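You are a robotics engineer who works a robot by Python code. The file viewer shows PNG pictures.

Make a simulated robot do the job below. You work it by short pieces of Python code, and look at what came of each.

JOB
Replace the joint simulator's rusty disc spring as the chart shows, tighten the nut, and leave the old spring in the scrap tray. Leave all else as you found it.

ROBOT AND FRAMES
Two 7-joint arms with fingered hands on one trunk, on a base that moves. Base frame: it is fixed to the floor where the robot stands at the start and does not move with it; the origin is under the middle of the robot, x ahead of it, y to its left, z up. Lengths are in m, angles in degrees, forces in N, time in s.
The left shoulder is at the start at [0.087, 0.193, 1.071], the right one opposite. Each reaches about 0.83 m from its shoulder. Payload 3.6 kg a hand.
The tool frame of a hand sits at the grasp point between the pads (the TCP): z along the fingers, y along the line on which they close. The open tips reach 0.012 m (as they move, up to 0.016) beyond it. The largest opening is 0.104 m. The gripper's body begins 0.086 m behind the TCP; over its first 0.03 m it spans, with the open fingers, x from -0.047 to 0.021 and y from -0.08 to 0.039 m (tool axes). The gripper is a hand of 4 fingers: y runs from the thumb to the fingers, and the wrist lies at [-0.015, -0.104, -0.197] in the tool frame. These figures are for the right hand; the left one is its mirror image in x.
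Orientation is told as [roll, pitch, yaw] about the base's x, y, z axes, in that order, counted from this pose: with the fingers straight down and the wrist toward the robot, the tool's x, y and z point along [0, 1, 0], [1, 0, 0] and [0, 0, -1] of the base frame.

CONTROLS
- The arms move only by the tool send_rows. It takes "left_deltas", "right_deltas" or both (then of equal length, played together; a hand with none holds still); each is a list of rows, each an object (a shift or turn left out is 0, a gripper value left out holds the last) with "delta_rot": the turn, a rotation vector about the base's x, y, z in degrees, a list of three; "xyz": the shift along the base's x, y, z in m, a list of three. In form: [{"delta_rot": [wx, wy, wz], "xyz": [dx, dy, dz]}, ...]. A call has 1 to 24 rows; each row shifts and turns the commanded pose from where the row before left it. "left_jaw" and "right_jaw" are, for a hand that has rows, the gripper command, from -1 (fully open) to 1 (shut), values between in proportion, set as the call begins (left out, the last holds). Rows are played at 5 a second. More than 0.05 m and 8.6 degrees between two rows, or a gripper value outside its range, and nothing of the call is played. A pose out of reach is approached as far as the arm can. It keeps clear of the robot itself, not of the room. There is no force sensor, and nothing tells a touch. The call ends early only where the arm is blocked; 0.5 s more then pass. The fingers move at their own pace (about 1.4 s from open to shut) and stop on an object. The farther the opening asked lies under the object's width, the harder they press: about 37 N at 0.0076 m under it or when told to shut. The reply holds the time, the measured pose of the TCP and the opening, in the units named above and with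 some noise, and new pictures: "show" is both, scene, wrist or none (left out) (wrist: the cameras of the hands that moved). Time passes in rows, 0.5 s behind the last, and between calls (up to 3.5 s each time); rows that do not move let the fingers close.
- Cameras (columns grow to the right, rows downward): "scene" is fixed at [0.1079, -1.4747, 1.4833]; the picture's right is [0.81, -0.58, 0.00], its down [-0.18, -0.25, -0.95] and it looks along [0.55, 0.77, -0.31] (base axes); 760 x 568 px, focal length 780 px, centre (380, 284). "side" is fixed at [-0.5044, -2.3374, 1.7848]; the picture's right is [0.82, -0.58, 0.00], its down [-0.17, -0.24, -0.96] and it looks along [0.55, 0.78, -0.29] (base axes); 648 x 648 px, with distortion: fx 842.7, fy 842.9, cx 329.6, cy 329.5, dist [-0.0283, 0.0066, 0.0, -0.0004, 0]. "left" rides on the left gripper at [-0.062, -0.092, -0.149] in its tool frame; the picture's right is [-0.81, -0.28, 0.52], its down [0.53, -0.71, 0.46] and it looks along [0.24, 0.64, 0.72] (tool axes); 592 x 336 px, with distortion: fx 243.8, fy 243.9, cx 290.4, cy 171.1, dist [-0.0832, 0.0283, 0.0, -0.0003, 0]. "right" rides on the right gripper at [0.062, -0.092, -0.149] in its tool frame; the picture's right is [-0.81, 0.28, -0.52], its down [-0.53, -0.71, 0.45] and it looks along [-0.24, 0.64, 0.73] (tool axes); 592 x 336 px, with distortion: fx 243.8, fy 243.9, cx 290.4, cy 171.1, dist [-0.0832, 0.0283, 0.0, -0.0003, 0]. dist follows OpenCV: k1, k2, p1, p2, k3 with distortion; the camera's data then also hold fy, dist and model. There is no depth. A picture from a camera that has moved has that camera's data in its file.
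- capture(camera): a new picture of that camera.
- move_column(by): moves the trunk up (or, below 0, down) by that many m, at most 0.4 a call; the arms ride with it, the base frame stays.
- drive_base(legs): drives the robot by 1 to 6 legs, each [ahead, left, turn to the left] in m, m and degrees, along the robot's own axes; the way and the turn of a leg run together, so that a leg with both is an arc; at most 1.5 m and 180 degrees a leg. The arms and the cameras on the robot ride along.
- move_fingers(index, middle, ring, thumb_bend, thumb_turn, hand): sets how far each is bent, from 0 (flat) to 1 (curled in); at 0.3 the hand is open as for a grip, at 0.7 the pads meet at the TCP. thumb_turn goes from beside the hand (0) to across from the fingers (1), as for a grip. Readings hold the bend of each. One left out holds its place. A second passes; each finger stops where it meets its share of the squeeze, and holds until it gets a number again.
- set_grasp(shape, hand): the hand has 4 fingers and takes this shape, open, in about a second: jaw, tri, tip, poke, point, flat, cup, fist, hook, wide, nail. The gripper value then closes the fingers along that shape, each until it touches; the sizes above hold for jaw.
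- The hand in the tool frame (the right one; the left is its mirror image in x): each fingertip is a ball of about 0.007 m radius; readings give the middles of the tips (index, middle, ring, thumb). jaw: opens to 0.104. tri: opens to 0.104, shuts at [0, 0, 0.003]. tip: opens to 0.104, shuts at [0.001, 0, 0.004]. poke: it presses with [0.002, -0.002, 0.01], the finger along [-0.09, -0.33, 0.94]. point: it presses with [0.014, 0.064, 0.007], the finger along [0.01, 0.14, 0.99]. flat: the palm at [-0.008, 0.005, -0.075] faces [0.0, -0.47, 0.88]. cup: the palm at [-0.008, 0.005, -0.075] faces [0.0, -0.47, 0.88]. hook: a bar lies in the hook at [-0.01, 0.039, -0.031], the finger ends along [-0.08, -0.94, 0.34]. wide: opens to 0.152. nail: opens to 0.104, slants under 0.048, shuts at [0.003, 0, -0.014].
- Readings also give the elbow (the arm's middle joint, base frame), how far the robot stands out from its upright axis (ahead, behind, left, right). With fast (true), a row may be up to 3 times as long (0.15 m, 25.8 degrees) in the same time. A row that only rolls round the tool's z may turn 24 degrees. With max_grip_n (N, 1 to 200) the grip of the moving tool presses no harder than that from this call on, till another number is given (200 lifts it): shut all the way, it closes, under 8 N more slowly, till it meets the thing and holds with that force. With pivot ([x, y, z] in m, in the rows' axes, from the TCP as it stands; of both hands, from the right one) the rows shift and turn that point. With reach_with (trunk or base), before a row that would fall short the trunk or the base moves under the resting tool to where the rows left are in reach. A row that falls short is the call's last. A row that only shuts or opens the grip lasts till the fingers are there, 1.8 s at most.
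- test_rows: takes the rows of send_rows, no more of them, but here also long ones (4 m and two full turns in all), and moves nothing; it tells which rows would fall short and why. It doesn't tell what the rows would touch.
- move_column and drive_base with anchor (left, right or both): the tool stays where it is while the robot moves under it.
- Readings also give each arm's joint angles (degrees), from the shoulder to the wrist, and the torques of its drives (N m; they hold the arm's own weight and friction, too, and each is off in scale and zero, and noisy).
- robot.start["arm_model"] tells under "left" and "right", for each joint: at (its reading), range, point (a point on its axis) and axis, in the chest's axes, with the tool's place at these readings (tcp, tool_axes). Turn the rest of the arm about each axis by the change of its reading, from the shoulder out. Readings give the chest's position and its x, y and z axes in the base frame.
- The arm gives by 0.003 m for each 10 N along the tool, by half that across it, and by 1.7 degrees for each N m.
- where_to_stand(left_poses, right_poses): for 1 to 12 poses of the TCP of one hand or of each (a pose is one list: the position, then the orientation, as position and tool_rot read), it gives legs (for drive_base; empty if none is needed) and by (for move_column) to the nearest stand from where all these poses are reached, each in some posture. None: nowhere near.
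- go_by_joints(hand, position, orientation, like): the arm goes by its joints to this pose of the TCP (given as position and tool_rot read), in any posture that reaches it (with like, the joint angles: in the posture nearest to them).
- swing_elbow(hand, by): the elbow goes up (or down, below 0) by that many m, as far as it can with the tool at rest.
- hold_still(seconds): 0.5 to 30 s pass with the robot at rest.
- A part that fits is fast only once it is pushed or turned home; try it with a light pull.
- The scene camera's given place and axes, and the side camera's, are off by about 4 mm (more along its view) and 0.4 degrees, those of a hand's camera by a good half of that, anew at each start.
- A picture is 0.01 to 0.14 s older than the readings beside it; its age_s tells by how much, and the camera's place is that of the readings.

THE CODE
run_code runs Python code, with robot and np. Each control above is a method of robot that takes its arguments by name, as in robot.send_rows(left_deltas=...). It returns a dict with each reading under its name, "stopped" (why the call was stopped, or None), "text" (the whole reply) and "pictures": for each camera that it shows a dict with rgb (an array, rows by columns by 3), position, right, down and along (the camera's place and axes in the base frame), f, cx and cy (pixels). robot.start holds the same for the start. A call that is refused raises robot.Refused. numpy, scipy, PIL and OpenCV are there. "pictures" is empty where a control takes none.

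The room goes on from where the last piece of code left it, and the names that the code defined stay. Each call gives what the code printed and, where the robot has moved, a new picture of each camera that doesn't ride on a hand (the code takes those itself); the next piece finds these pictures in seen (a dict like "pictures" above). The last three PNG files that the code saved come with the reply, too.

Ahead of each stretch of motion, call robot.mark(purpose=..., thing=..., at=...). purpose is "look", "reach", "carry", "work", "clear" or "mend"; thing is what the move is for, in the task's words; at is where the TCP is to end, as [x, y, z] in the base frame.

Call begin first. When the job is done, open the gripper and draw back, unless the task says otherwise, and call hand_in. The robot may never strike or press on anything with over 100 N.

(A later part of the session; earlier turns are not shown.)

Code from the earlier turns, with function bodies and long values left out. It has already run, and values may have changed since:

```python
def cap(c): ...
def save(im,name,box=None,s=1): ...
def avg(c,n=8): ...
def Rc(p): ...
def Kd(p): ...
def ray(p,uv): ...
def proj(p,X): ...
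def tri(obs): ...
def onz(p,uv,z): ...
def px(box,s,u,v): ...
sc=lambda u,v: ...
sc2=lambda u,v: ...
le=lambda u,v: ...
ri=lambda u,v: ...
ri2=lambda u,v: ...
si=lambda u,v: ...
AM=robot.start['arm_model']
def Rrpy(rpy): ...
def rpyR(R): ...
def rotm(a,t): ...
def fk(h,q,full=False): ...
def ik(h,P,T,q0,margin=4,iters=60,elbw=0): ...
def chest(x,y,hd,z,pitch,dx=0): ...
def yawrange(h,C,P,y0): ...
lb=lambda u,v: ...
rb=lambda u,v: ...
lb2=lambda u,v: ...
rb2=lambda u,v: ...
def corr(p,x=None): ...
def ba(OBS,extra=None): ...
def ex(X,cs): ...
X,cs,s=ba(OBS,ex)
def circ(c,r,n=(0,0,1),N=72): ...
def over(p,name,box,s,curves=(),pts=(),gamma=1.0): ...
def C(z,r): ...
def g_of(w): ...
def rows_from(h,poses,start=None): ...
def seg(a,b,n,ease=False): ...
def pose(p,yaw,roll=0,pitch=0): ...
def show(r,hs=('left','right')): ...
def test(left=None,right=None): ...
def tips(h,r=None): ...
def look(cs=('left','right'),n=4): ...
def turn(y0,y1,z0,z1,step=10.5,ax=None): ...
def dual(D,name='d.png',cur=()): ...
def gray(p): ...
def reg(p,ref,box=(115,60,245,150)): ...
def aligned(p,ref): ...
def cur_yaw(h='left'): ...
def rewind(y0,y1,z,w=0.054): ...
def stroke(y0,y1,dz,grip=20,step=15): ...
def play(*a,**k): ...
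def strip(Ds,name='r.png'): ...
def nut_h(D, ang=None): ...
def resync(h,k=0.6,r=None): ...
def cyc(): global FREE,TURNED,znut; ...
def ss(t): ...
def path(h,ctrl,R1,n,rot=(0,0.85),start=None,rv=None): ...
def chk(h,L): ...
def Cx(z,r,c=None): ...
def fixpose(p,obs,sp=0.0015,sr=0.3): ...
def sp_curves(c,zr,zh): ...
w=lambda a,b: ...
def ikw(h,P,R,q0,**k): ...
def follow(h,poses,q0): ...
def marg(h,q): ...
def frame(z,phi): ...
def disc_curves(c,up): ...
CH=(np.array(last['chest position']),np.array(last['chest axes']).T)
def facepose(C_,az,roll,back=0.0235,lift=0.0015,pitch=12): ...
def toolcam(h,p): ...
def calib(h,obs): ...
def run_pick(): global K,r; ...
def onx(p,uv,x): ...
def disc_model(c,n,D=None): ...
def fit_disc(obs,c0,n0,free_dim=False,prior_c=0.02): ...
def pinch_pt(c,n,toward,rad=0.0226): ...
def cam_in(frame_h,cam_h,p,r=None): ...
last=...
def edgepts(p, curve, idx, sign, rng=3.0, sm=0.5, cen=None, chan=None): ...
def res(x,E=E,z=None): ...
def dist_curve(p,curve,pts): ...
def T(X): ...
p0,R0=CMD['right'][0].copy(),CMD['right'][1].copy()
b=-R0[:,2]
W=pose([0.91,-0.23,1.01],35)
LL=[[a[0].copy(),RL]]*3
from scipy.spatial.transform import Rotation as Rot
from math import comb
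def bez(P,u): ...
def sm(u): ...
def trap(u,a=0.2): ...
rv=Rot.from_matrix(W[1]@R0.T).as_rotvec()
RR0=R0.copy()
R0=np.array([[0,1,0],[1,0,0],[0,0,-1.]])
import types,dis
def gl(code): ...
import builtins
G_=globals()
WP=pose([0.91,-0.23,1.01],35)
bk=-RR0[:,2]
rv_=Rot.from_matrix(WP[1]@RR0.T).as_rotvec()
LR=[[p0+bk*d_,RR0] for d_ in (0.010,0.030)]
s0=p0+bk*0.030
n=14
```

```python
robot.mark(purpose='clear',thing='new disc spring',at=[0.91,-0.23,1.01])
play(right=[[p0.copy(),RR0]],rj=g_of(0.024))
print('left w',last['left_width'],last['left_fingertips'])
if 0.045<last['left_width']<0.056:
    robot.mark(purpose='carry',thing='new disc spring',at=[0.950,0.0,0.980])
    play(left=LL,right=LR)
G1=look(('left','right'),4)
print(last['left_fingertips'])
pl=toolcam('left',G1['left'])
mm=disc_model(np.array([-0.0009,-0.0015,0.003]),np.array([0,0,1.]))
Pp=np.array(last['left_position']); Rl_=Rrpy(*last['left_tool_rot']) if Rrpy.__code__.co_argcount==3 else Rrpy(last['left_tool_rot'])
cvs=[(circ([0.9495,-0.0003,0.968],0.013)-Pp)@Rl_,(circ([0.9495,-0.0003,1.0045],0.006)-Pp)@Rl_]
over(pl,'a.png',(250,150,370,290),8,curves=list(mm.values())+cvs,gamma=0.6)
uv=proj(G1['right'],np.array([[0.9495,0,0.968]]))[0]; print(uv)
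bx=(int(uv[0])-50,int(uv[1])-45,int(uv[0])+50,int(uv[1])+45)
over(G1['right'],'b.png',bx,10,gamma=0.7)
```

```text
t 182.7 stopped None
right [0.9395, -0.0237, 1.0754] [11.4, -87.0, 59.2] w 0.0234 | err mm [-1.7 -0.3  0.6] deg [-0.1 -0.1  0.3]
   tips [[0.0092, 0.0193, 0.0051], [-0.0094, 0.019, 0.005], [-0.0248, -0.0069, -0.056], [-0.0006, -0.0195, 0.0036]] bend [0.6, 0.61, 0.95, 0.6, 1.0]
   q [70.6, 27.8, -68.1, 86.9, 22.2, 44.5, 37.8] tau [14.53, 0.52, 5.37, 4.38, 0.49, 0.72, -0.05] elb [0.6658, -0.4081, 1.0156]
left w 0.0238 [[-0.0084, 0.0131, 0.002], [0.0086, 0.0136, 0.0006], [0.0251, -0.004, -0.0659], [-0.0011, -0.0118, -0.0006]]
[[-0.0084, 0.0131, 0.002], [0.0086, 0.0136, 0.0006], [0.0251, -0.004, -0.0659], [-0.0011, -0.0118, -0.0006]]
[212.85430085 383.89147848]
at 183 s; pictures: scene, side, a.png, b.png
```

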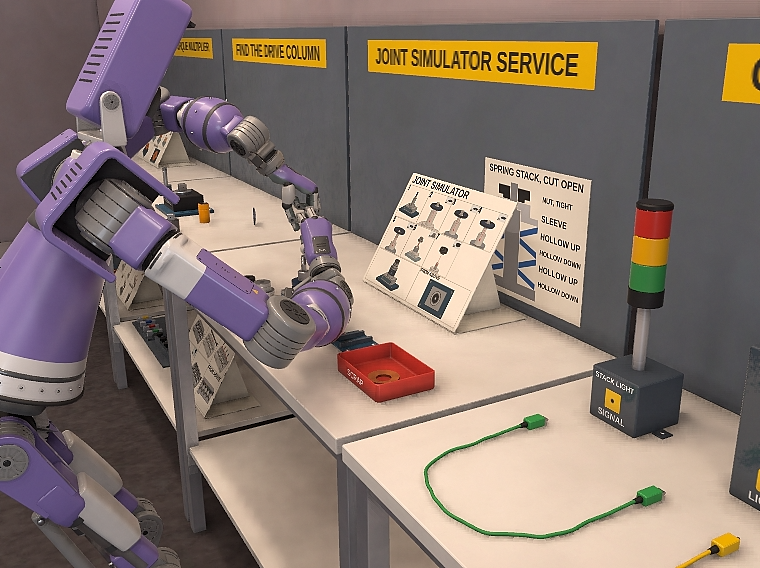

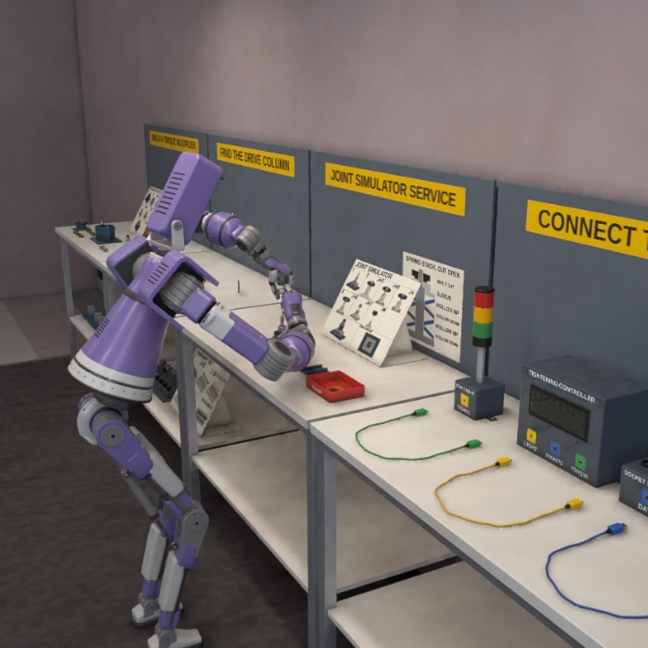

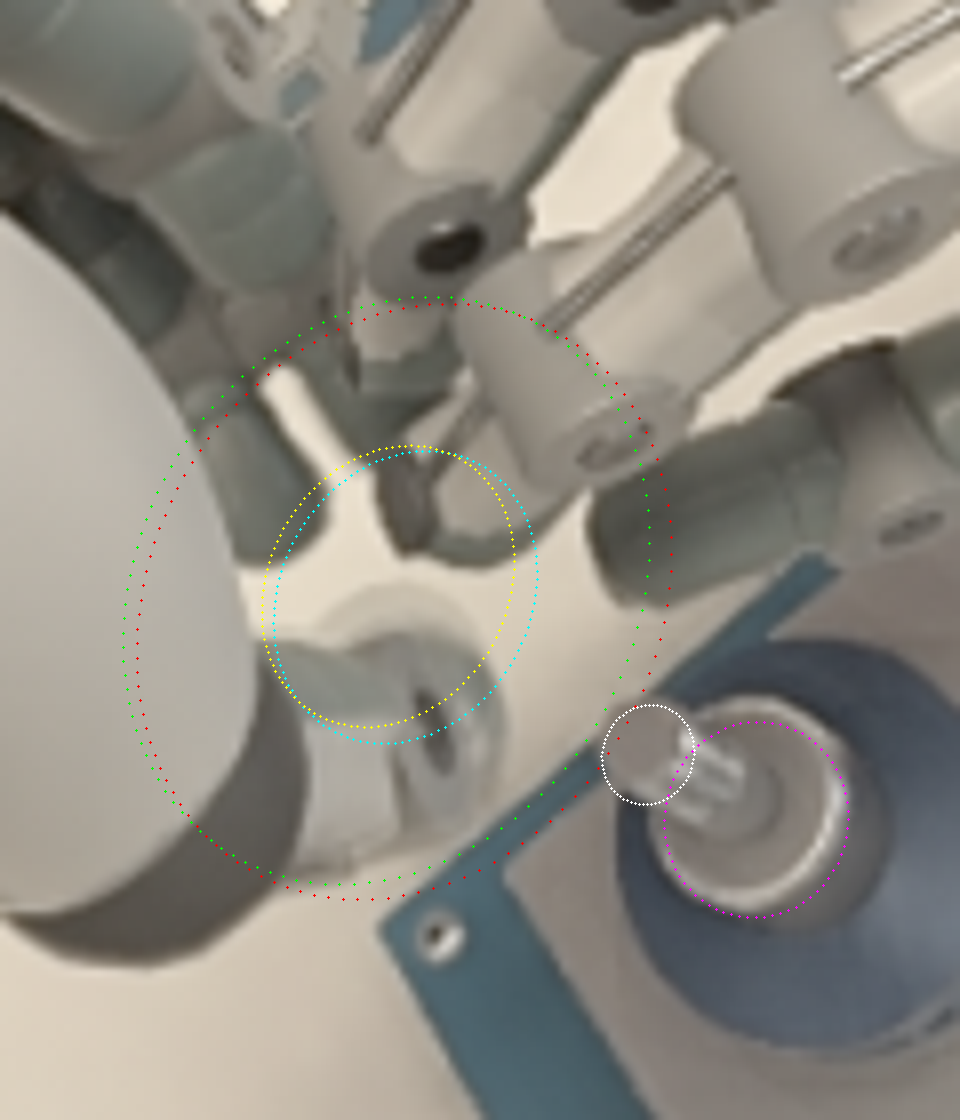

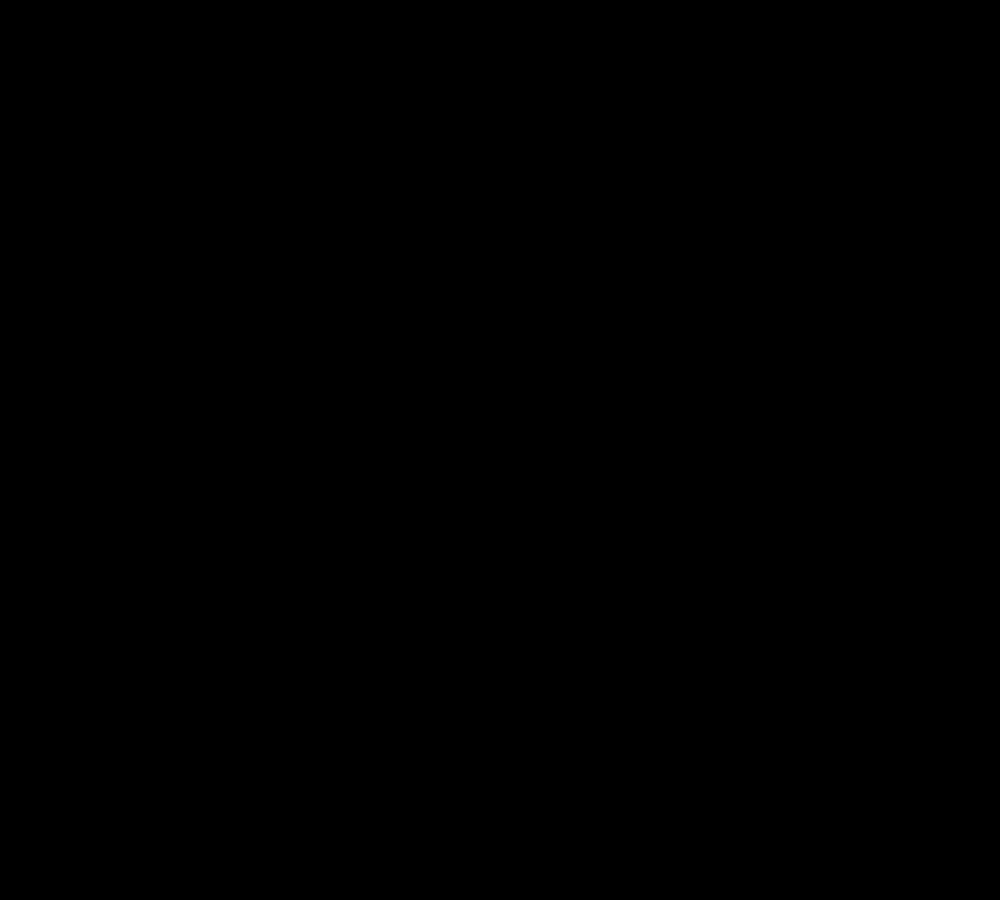

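```python
FLY=dict(seen)
H1=look(('scene','side','left','right'),4)
for k_ in ('scene','side'):
    save(H1[k_]['rgb'],f'h_{k_}.png',s=2)
save(H1['left']['rgb'],'h_left.png',s=2)
print(tri([(FLY['scene'],(254.5,216)),(FLY['side'],(239,288))]))
```

```text
(array([1.09300481, 0.53388436, 0.973413  ]), [array([-0.4,  1. ]), array([ 0.3, -0.7])])
at 188 s; pictures: h_scene.png, h_side.png, h_left.png
```

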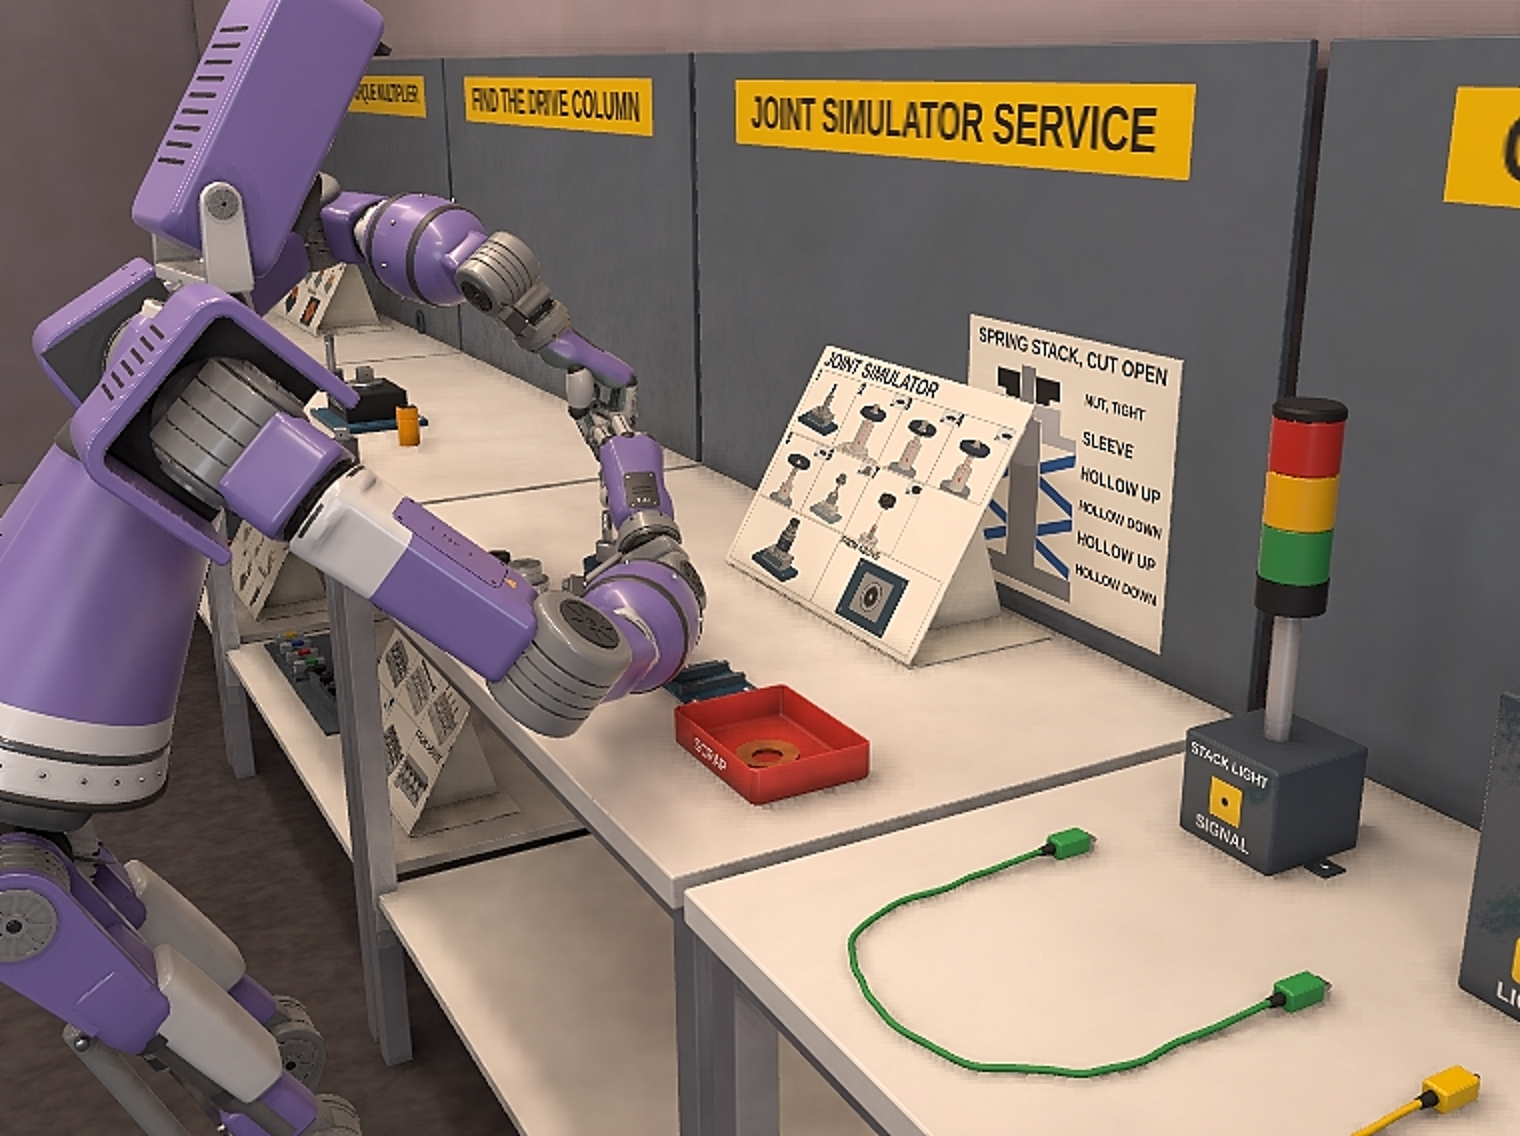

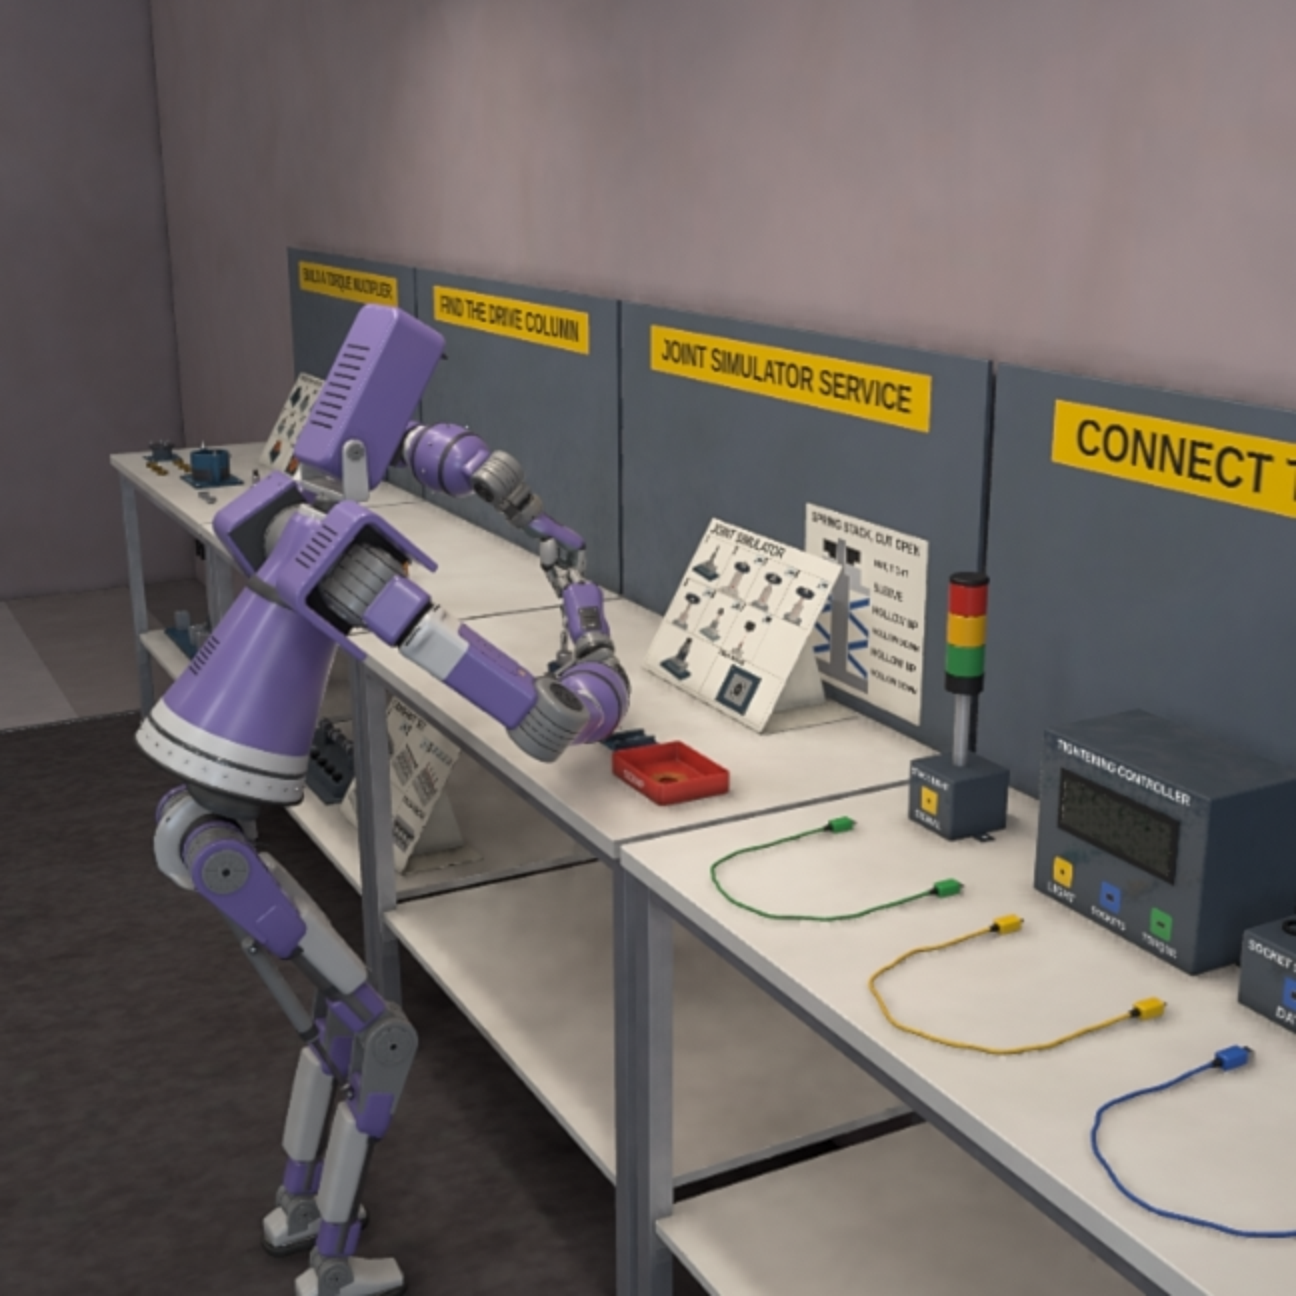

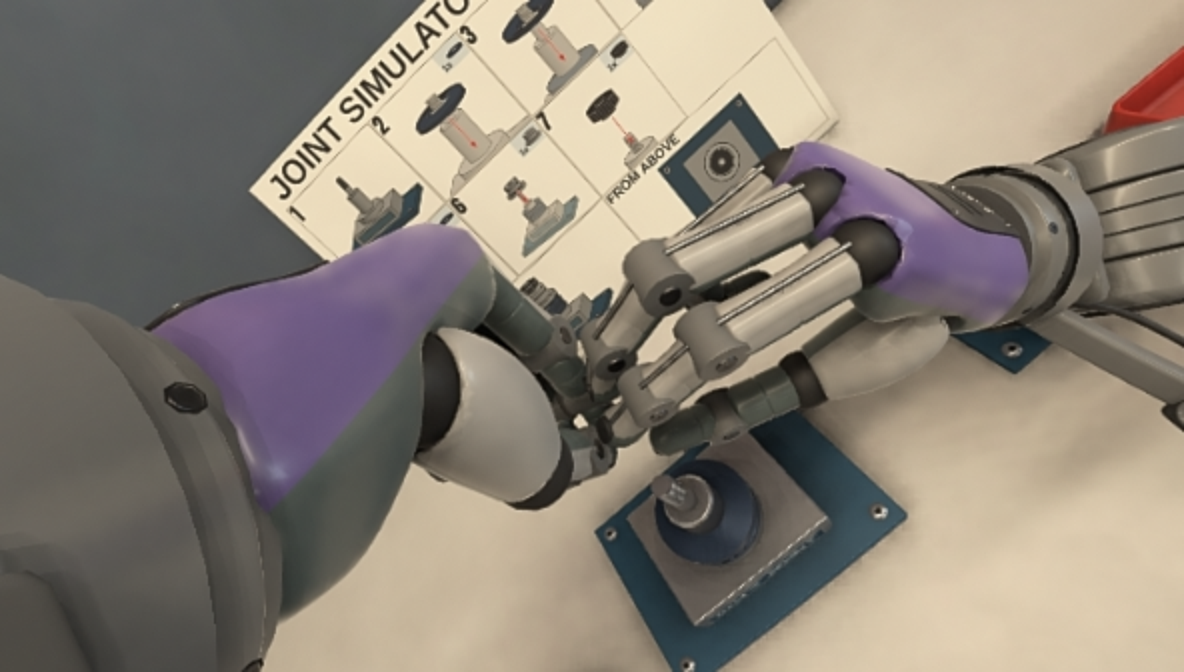

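```python
H2=look(('scene','side','right'),8)
print(H2['scene'].keys())
a_=np.hstack([H1['scene']['rgb'][120:230,130:270],H2['scene']['rgb'][120:230,130:270]])
save(a_,'a.png',s=6)
save(H2['side']['rgb'],'b.png',box=(40,170,250,320),s=6)
save(H2['right']['rgb'],'c.png',box=(0,240,180,336),s=7)
print(onz(H1['scene'],(210,167),0.88))
```

```text
dict_keys(['position', 'right', 'down', 'along', 'f', 'cx', 'cy', 'age_s', 'rgb', 'name'])
[1.57788123 1.9595096  0.88      ]
at 188 s; pictures: a.png, b.png, c.png
```

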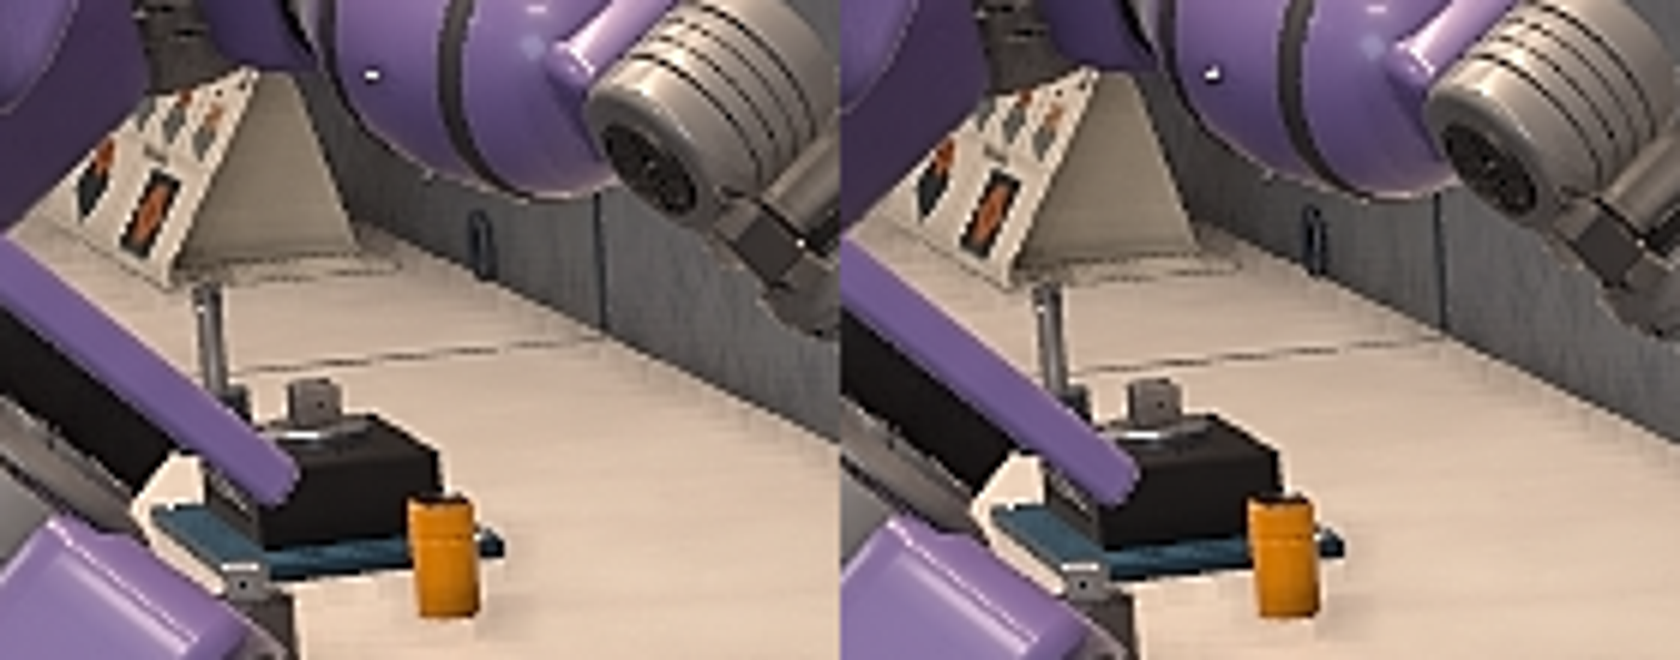

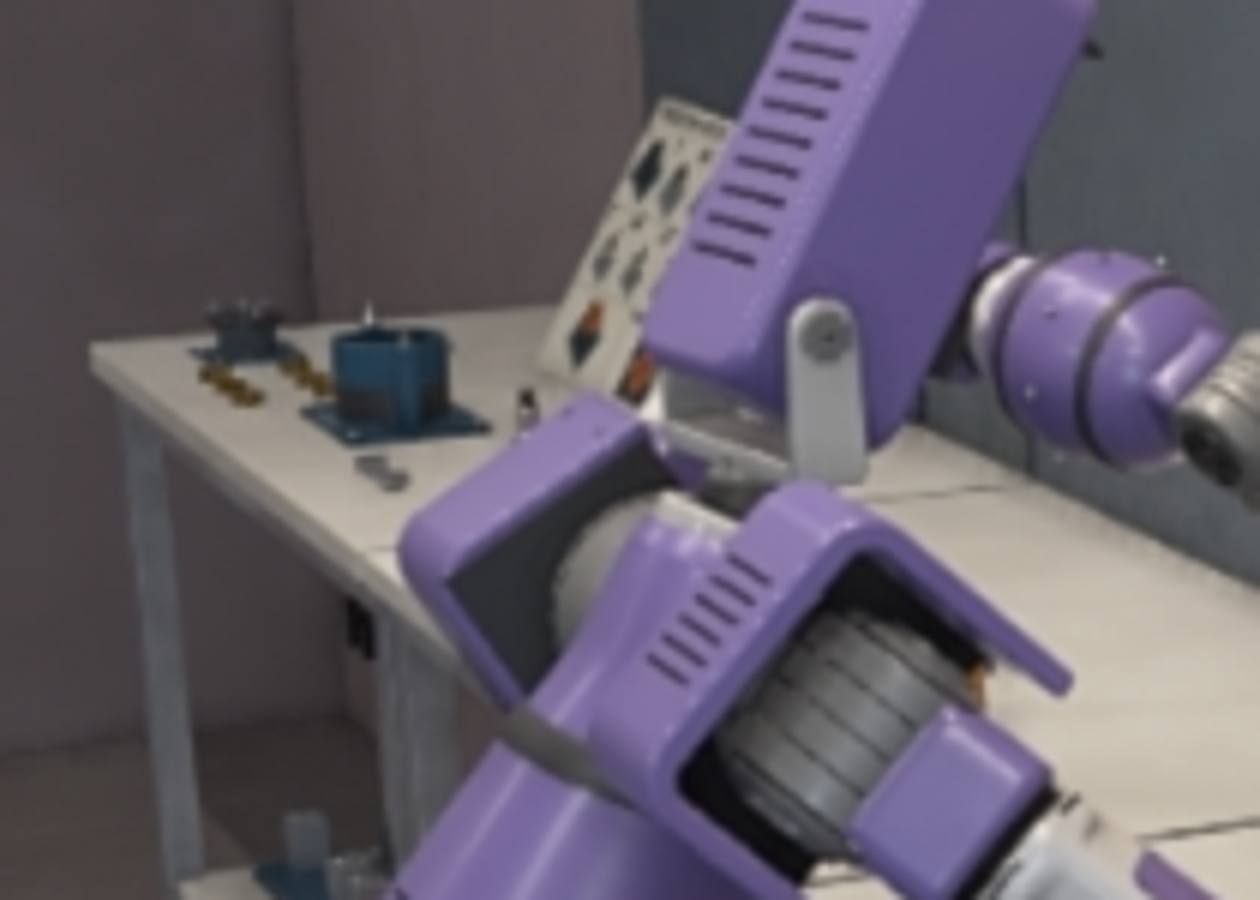

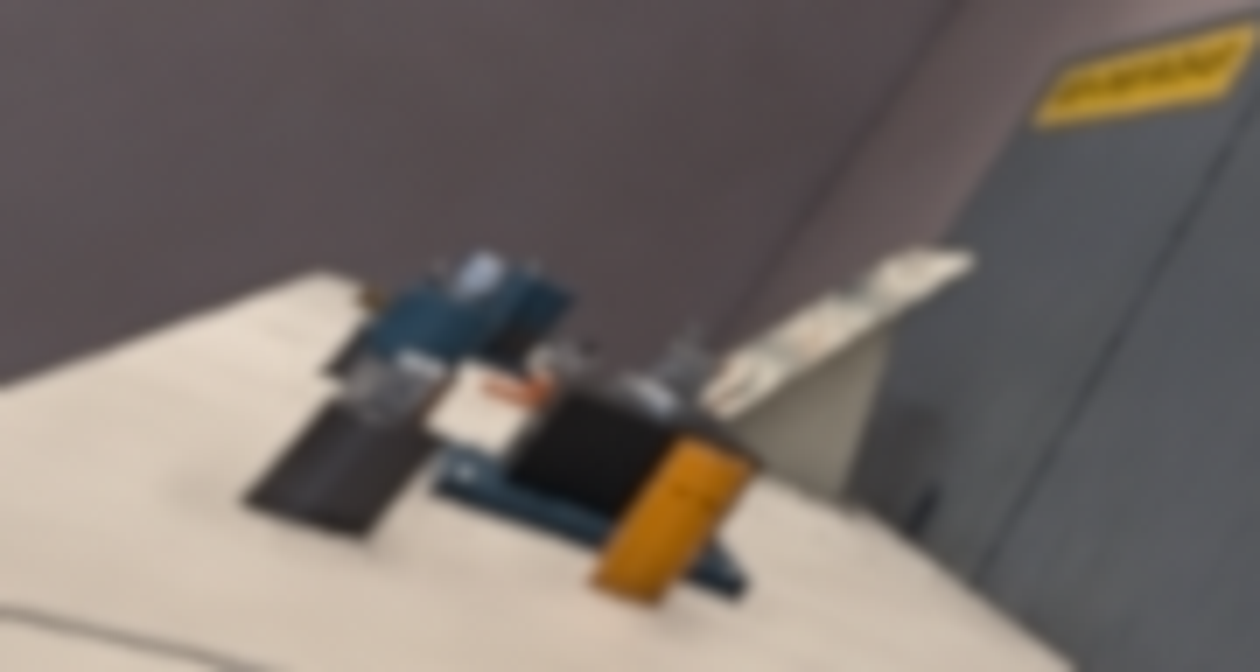

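```python
fr=[];fr2=[]
robot.mark(purpose='mend',thing='new disc spring',at=[0.949,0.0,1.076])
for i in range(4):
    h_=look(('scene','right'),3); fr.append(h_['scene']['rgb'][125:190,150:240]); fr2.append(h_['right']['rgb'][270:335,80:170])
    if i<3:
        r_=robot.hold_still(seconds=1.0); print(r_['clock'])
save(np.vstack([np.hstack(fr),np.hstack(fr2)]),'a.png',s=5)
```

```text
188.8
189.8
190.8
at 191 s; pictures: scene, side, a.png
```

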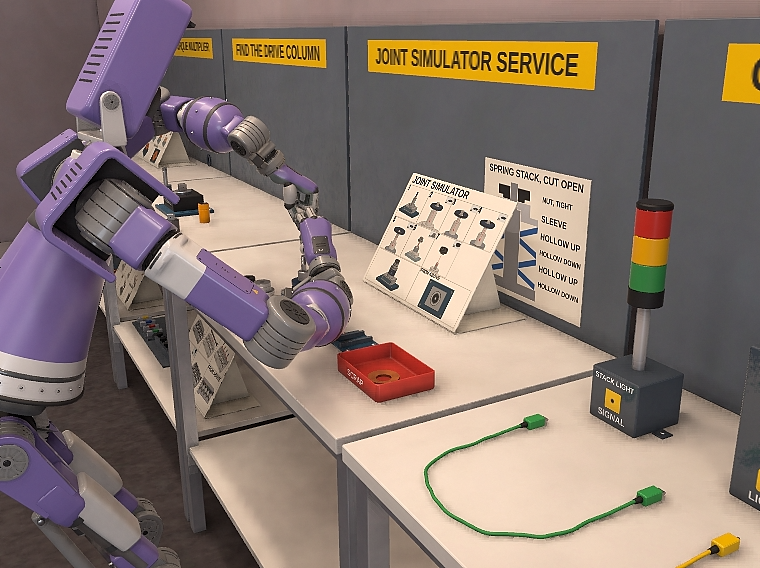

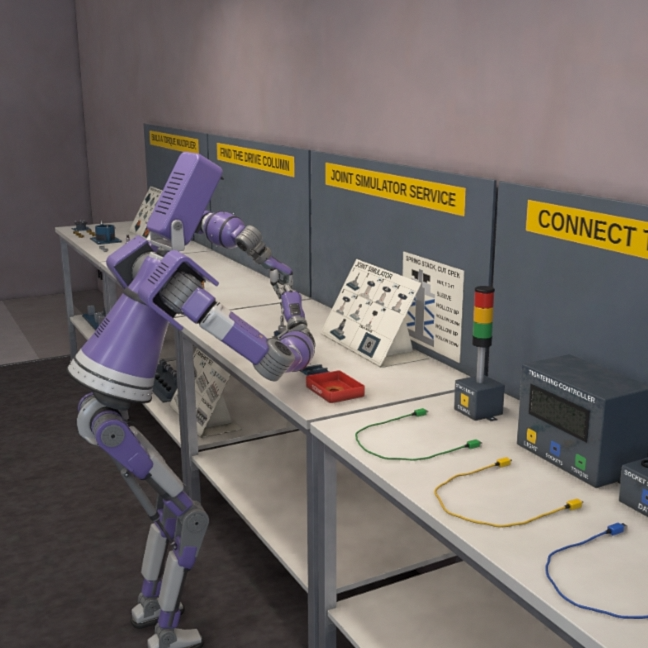

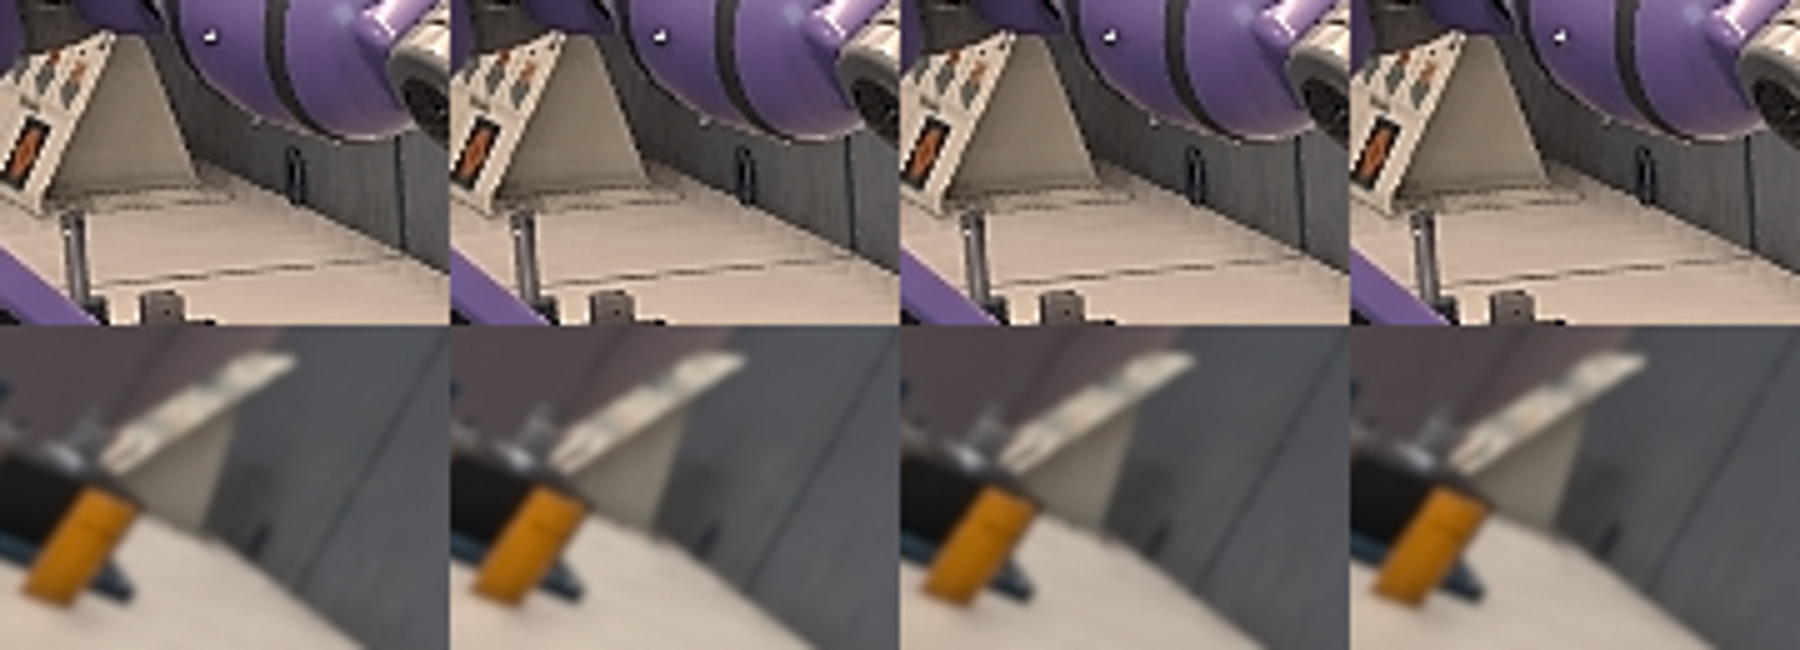

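```python
H3=look(('scene','side'),10)
TH=np.radians(-7.5); U=np.array([np.cos(TH),np.sin(TH),0]); V=np.array([-np.sin(TH),np.cos(TH),0]); Z=np.array([0,0,1.])
def uvz(p): p=np.asarray(p); return np.array([p@U,p@V,p[2]])
def W3(u,v,z): return u*U+v*V+z*Z
save(H3['scene']['rgb'],'a.png',box=(130,120,250,240),s=10)
cs=corr(H3['scene']); cd_=corr(H3['side'])
for nm,q in dict(disc=(209.3,166),seam_back=(230,176),chart_front=(158,168),chart_rear=(189.5,162),seam12_back=(349,231.5),seam12_front=(213,250),front_corner=(338,440),back_corner=(622,365),orange=(204.5,223),box=(212,216)).items():
    print(nm,np.round(uvz(onz(cs,q,0.88)),3))
for nm,q in dict(far_corner=(55,228),far_back=(131,221.5),blue_plate_near=(97,244),blue_plate_r=(122,241),key=(105,251),seam23_front=(100,261),seam23_back=(211,251),front_corner=(309,423)).items():
    print(nm,np.round(uvz(onz(cd_,q,0.88)),3))
print({k:np.round(uvz(v),3) for k,v in X.items()} if isinstance(X,dict) else X)
print(robot.hold_still.__doc__)
```

```text
disc [1.327 2.205 0.88 ]
seam_back [1.329 1.891 0.88 ]
chart_front [1.1   2.269 0.88 ]
chart_rear [1.277 2.372 0.88 ]
seam12_back [1.346 0.724 0.88 ]
seam12_front [0.902 0.718 0.88 ]
front_corner [ 0.747 -0.467  0.88 ]
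back_corner [ 1.342 -0.466  0.88 ]
orange [0.976 1.065 0.88 ]
box [1.029 1.155 0.88 ]
far_corner [0.715 3.008 0.88 ]
far_back [1.198 3.021 0.88 ]
blue_plate_near [0.825 2.356 0.88 ]
blue_plate_r [0.973 2.378 0.88 ]
key [0.818 2.136 0.88 ]
seam23_front [0.733 1.891 0.88 ]
seam23_back [1.323 1.864 0.88 ]
front_corner [ 0.744 -0.482  0.88 ]
{'snl': array([0.891, 0.197, 0.893]), 'snr': array([0.893, 0.049, 0.893]), 'sfr': array([0.99 , 0.05 , 0.893]), 'sfl': array([0.99 , 0.198, 0.893]), 'bnr': array([0.902, 0.074, 0.916]), 'bnl': array([0.902, 0.172, 0.916]), 'bfr': array([0.981, 0.074, 0.916]), 'bfl': array([0.979, 0.173, 0.916]), 'stud': array([0.941, 0.124, 1.003]), 'pnr': array([0.882, 0.039, 0.89 ]), 'pnl': array([0.881, 0.207, 0.89 ]), 'pfr': array([1.001, 0.039, 0.89 ]), 'pfl': array([0.999, 0.209, 0.89 ]), 'rnl': array([ 0.913, -0.078,  0.885]), 'rnr': array([ 0.914, -0.157,  0.885]), 'rfr': array([ 0.972, -0.156,  0.885]), 'rfl': array([ 0.971, -0.078,  0.885]), 'hole': array([ 0.947, -0.122,  0.902])}
None
at 191 s; pictures: a.png
```

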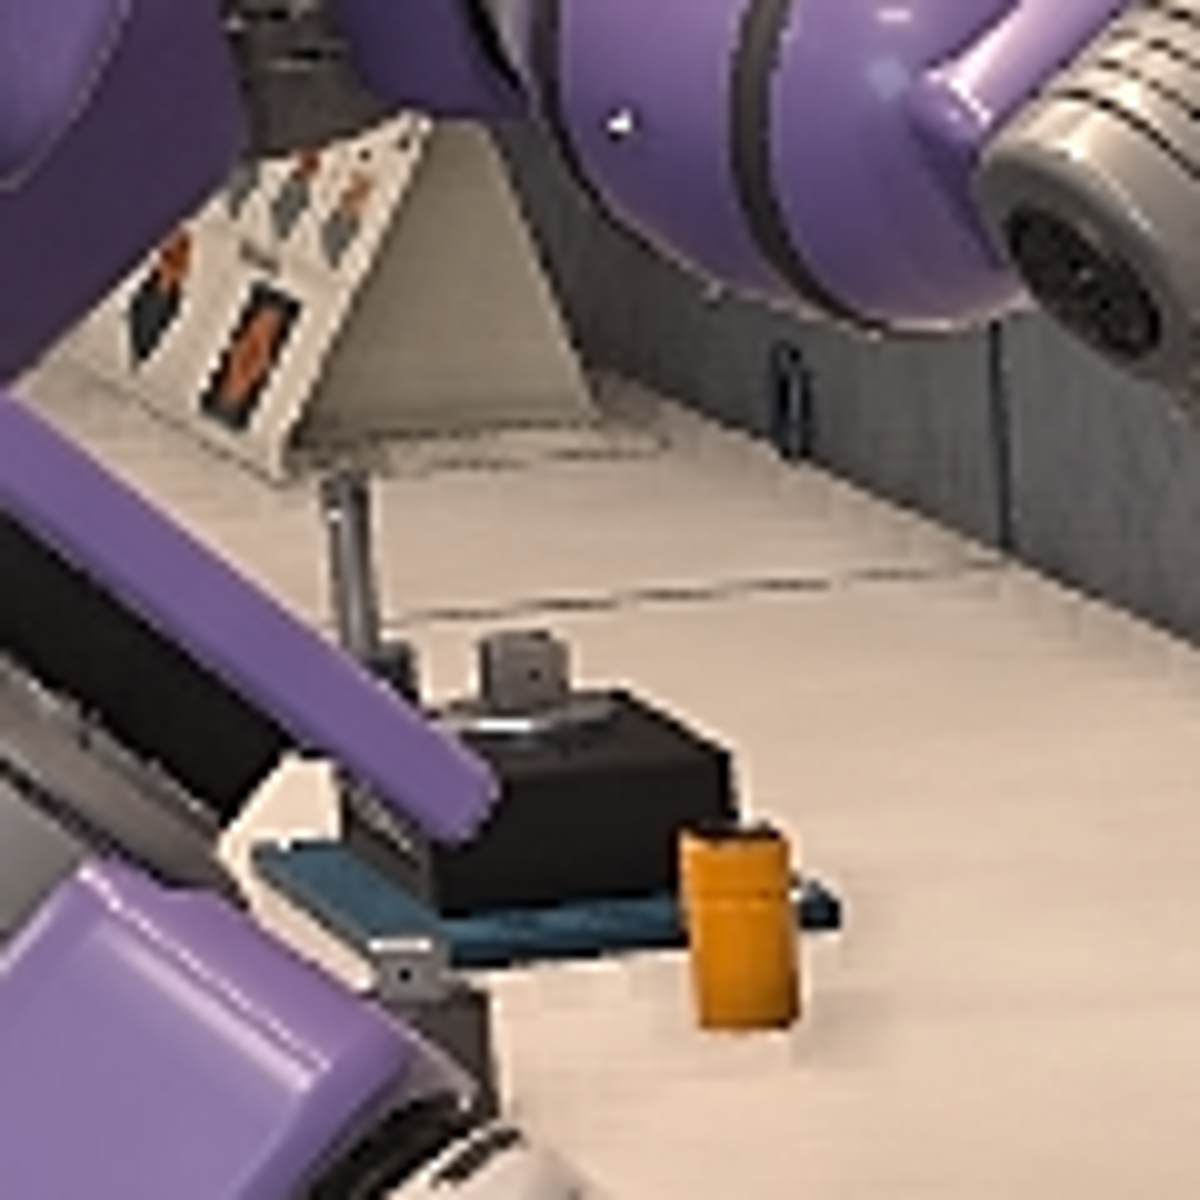

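```python
print(CH)
print({k:v for k,v in robot.start.items() if k not in('pictures','text','arm_model')})
for j in AM['right']['joints'] if 'joints' in AM['right'] else AM['right']: print(j)
print(AM['right'])
def onv(p,q,v):
    r_=ray(p,q); 
    if isinstance(r_,tuple): o,d=r_
    else: o,d=np.array(p['position']),r_
    d=np.asarray(d).ravel(); t=(v-o@V)/(d@V); return uvz(o+t*d)
for nm,q,v in (('knee front',(208,523),-0.13),('toe',(202,636),-0.13),('skirt front',(152,398),-0.1),('trunk front',(167,325),-0.08),('head front',(223,172),0.0),('skirt back',(68,370),0.1)):
    print(nm,np.round(onv(cd_,q,v),3))
print('shelf corner',np.round(onv(cd_,(329,608),-0.53),3), np.round(onv(cd_,(192,456),0.68),3),'leg',np.round(onv(cd_,(313,500),-0.47),3))
```

```text
play (left=None, right=None, lj=None, rj=None, quiet=False, **kw)
(array([ 0.4737, -0.0639,  1.224 ]), array([[ 0.9065,  0.1333,  0.4006],
       [-0.1219,  0.9911, -0.0539],
       [-0.4042,  0.    ,  0.9147]]))
{'stopped': None, 'clock': 0.0, 'left_position': [0.5181, 0.2145, 1.0905], 'left_tool_rot': [-0.1, -0.1, 0.0], 'left_width': 0.1036, 'left_shape': 'jaw', 'left_bend': [0.3, 0.3, 0.3, 0.3, 0.97], 'left_fingertips': [[-0.0067, 0.0576, 0.0028], [0.0105, 0.0594, 0.0037], [0.0281, 0.0602, 0.0001], [0.0005, -0.0589, 0.002]], 'left_joint angles': [119.9, 45.4, -39.0, 109.4, 67.8, -115.2, 46.2], 'left_joint torques': [11.6, 0.26, 5.27, 0.73, -0.46, 0.54, 0.0], 'left_elbow': [0.3221, 0.4036, 1.0733], 'right_position': [0.5093, -0.2069, 1.1109], 'right_tool_rot': [0.0, -0.1, 0.0], 'right_width': 0.1036, 'right_shape': 'jaw', 'right_bend': [0.3, 0.3, 0.3, 0.3, 0.97], 'right_fingertips': [[0.006, 0.0583, 0.0028], [-0.0116, 0.0589, 0.0038], [-0.0275, 0.0585, -0.0002], [0.0004, -0.0595, 0.0021]], 'right_joint angles': [126.4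, 46.0, -43.5, 108.7, -107.8, 114.9, -131.1], 'right_joint torques': [13.39, 0.43, 4.15, -0.13, -0.34, -0.33, -0.08], 'right_elbow': [0.3149, -0.4017, 1.0987], 'trunk travel left (down, up)': [-0.3, 0.236], 'robot x, y, heading': [0.0012, 0.0006, -0.1], 'stands out': [0.595, 0.284, 0.481, 0.482], 'chest position': [0.0704, 0.0005, 1.0808], 'chest axes': [[0.8266, 0.0, -0.5628], [0.0, 1.0, 0.0], [0.5628, 0.0, 0.8266]]}
at
range
point
axis
slides
tcp
tool_axes
{'at': [126.38, 46.04, -43.53, 108.69, -107.78, 114.93, -131.09], 'range': [[-66.0, 170.0], [-23.0, 147.0], [-147.0, 147.0], [2.0, 144.0], [-164.0, 164.0], [-115.0, 115.0], [-172.0, 172.0]], 'point': [[0.02, -0.1246, 0.0], [0.02, -0.1926, 0.0], [0.0723, -0.26, 0.0385], [0.1935, -0.4033, 0.1541], [0.1894, -0.3557, 0.2381], [0.1486, -0.2218, 0.3751], [0.2007, -0.2218, 0.3575]], 'axis': [[0.0, -1.0, 0.0], [0.5932, 0.0, -0.8051], [0.5588, -0.7199, 0.4117], [-0.8287, -0.5032, 0.2449], [-0.2083, 0.6835, 0.6996], [-0.2417, 0.6571, -0.714], [0.9472, 0.0, -0.3206]], 'slides': [False, False, False, False, False, False, False], 'tcp': [0.346, -0.2068, 0.271], 'tool_axes': [[-0.0001, 1.0, -0.0002], [0.8261, 0.0002, 0.5636], [0.5636, -0.0001, -0.8261]]}
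knee front [ 0.562 -0.13   0.445]
toe [ 0.522 -0.13   0.041]
skirt front [ 0.419 -0.1    0.88 ]
trunk front [ 0.483 -0.08   1.089]
head front [ 0.704 -0.     1.511]
skirt back [0.222 0.1   0.937]
shelf corner [ 0.779 -0.53   0.312] [0.78  0.68  0.287] leg [ 0.76  -0.47   0.637]
at 191 s; pictures: none, as the robot has not moved
```

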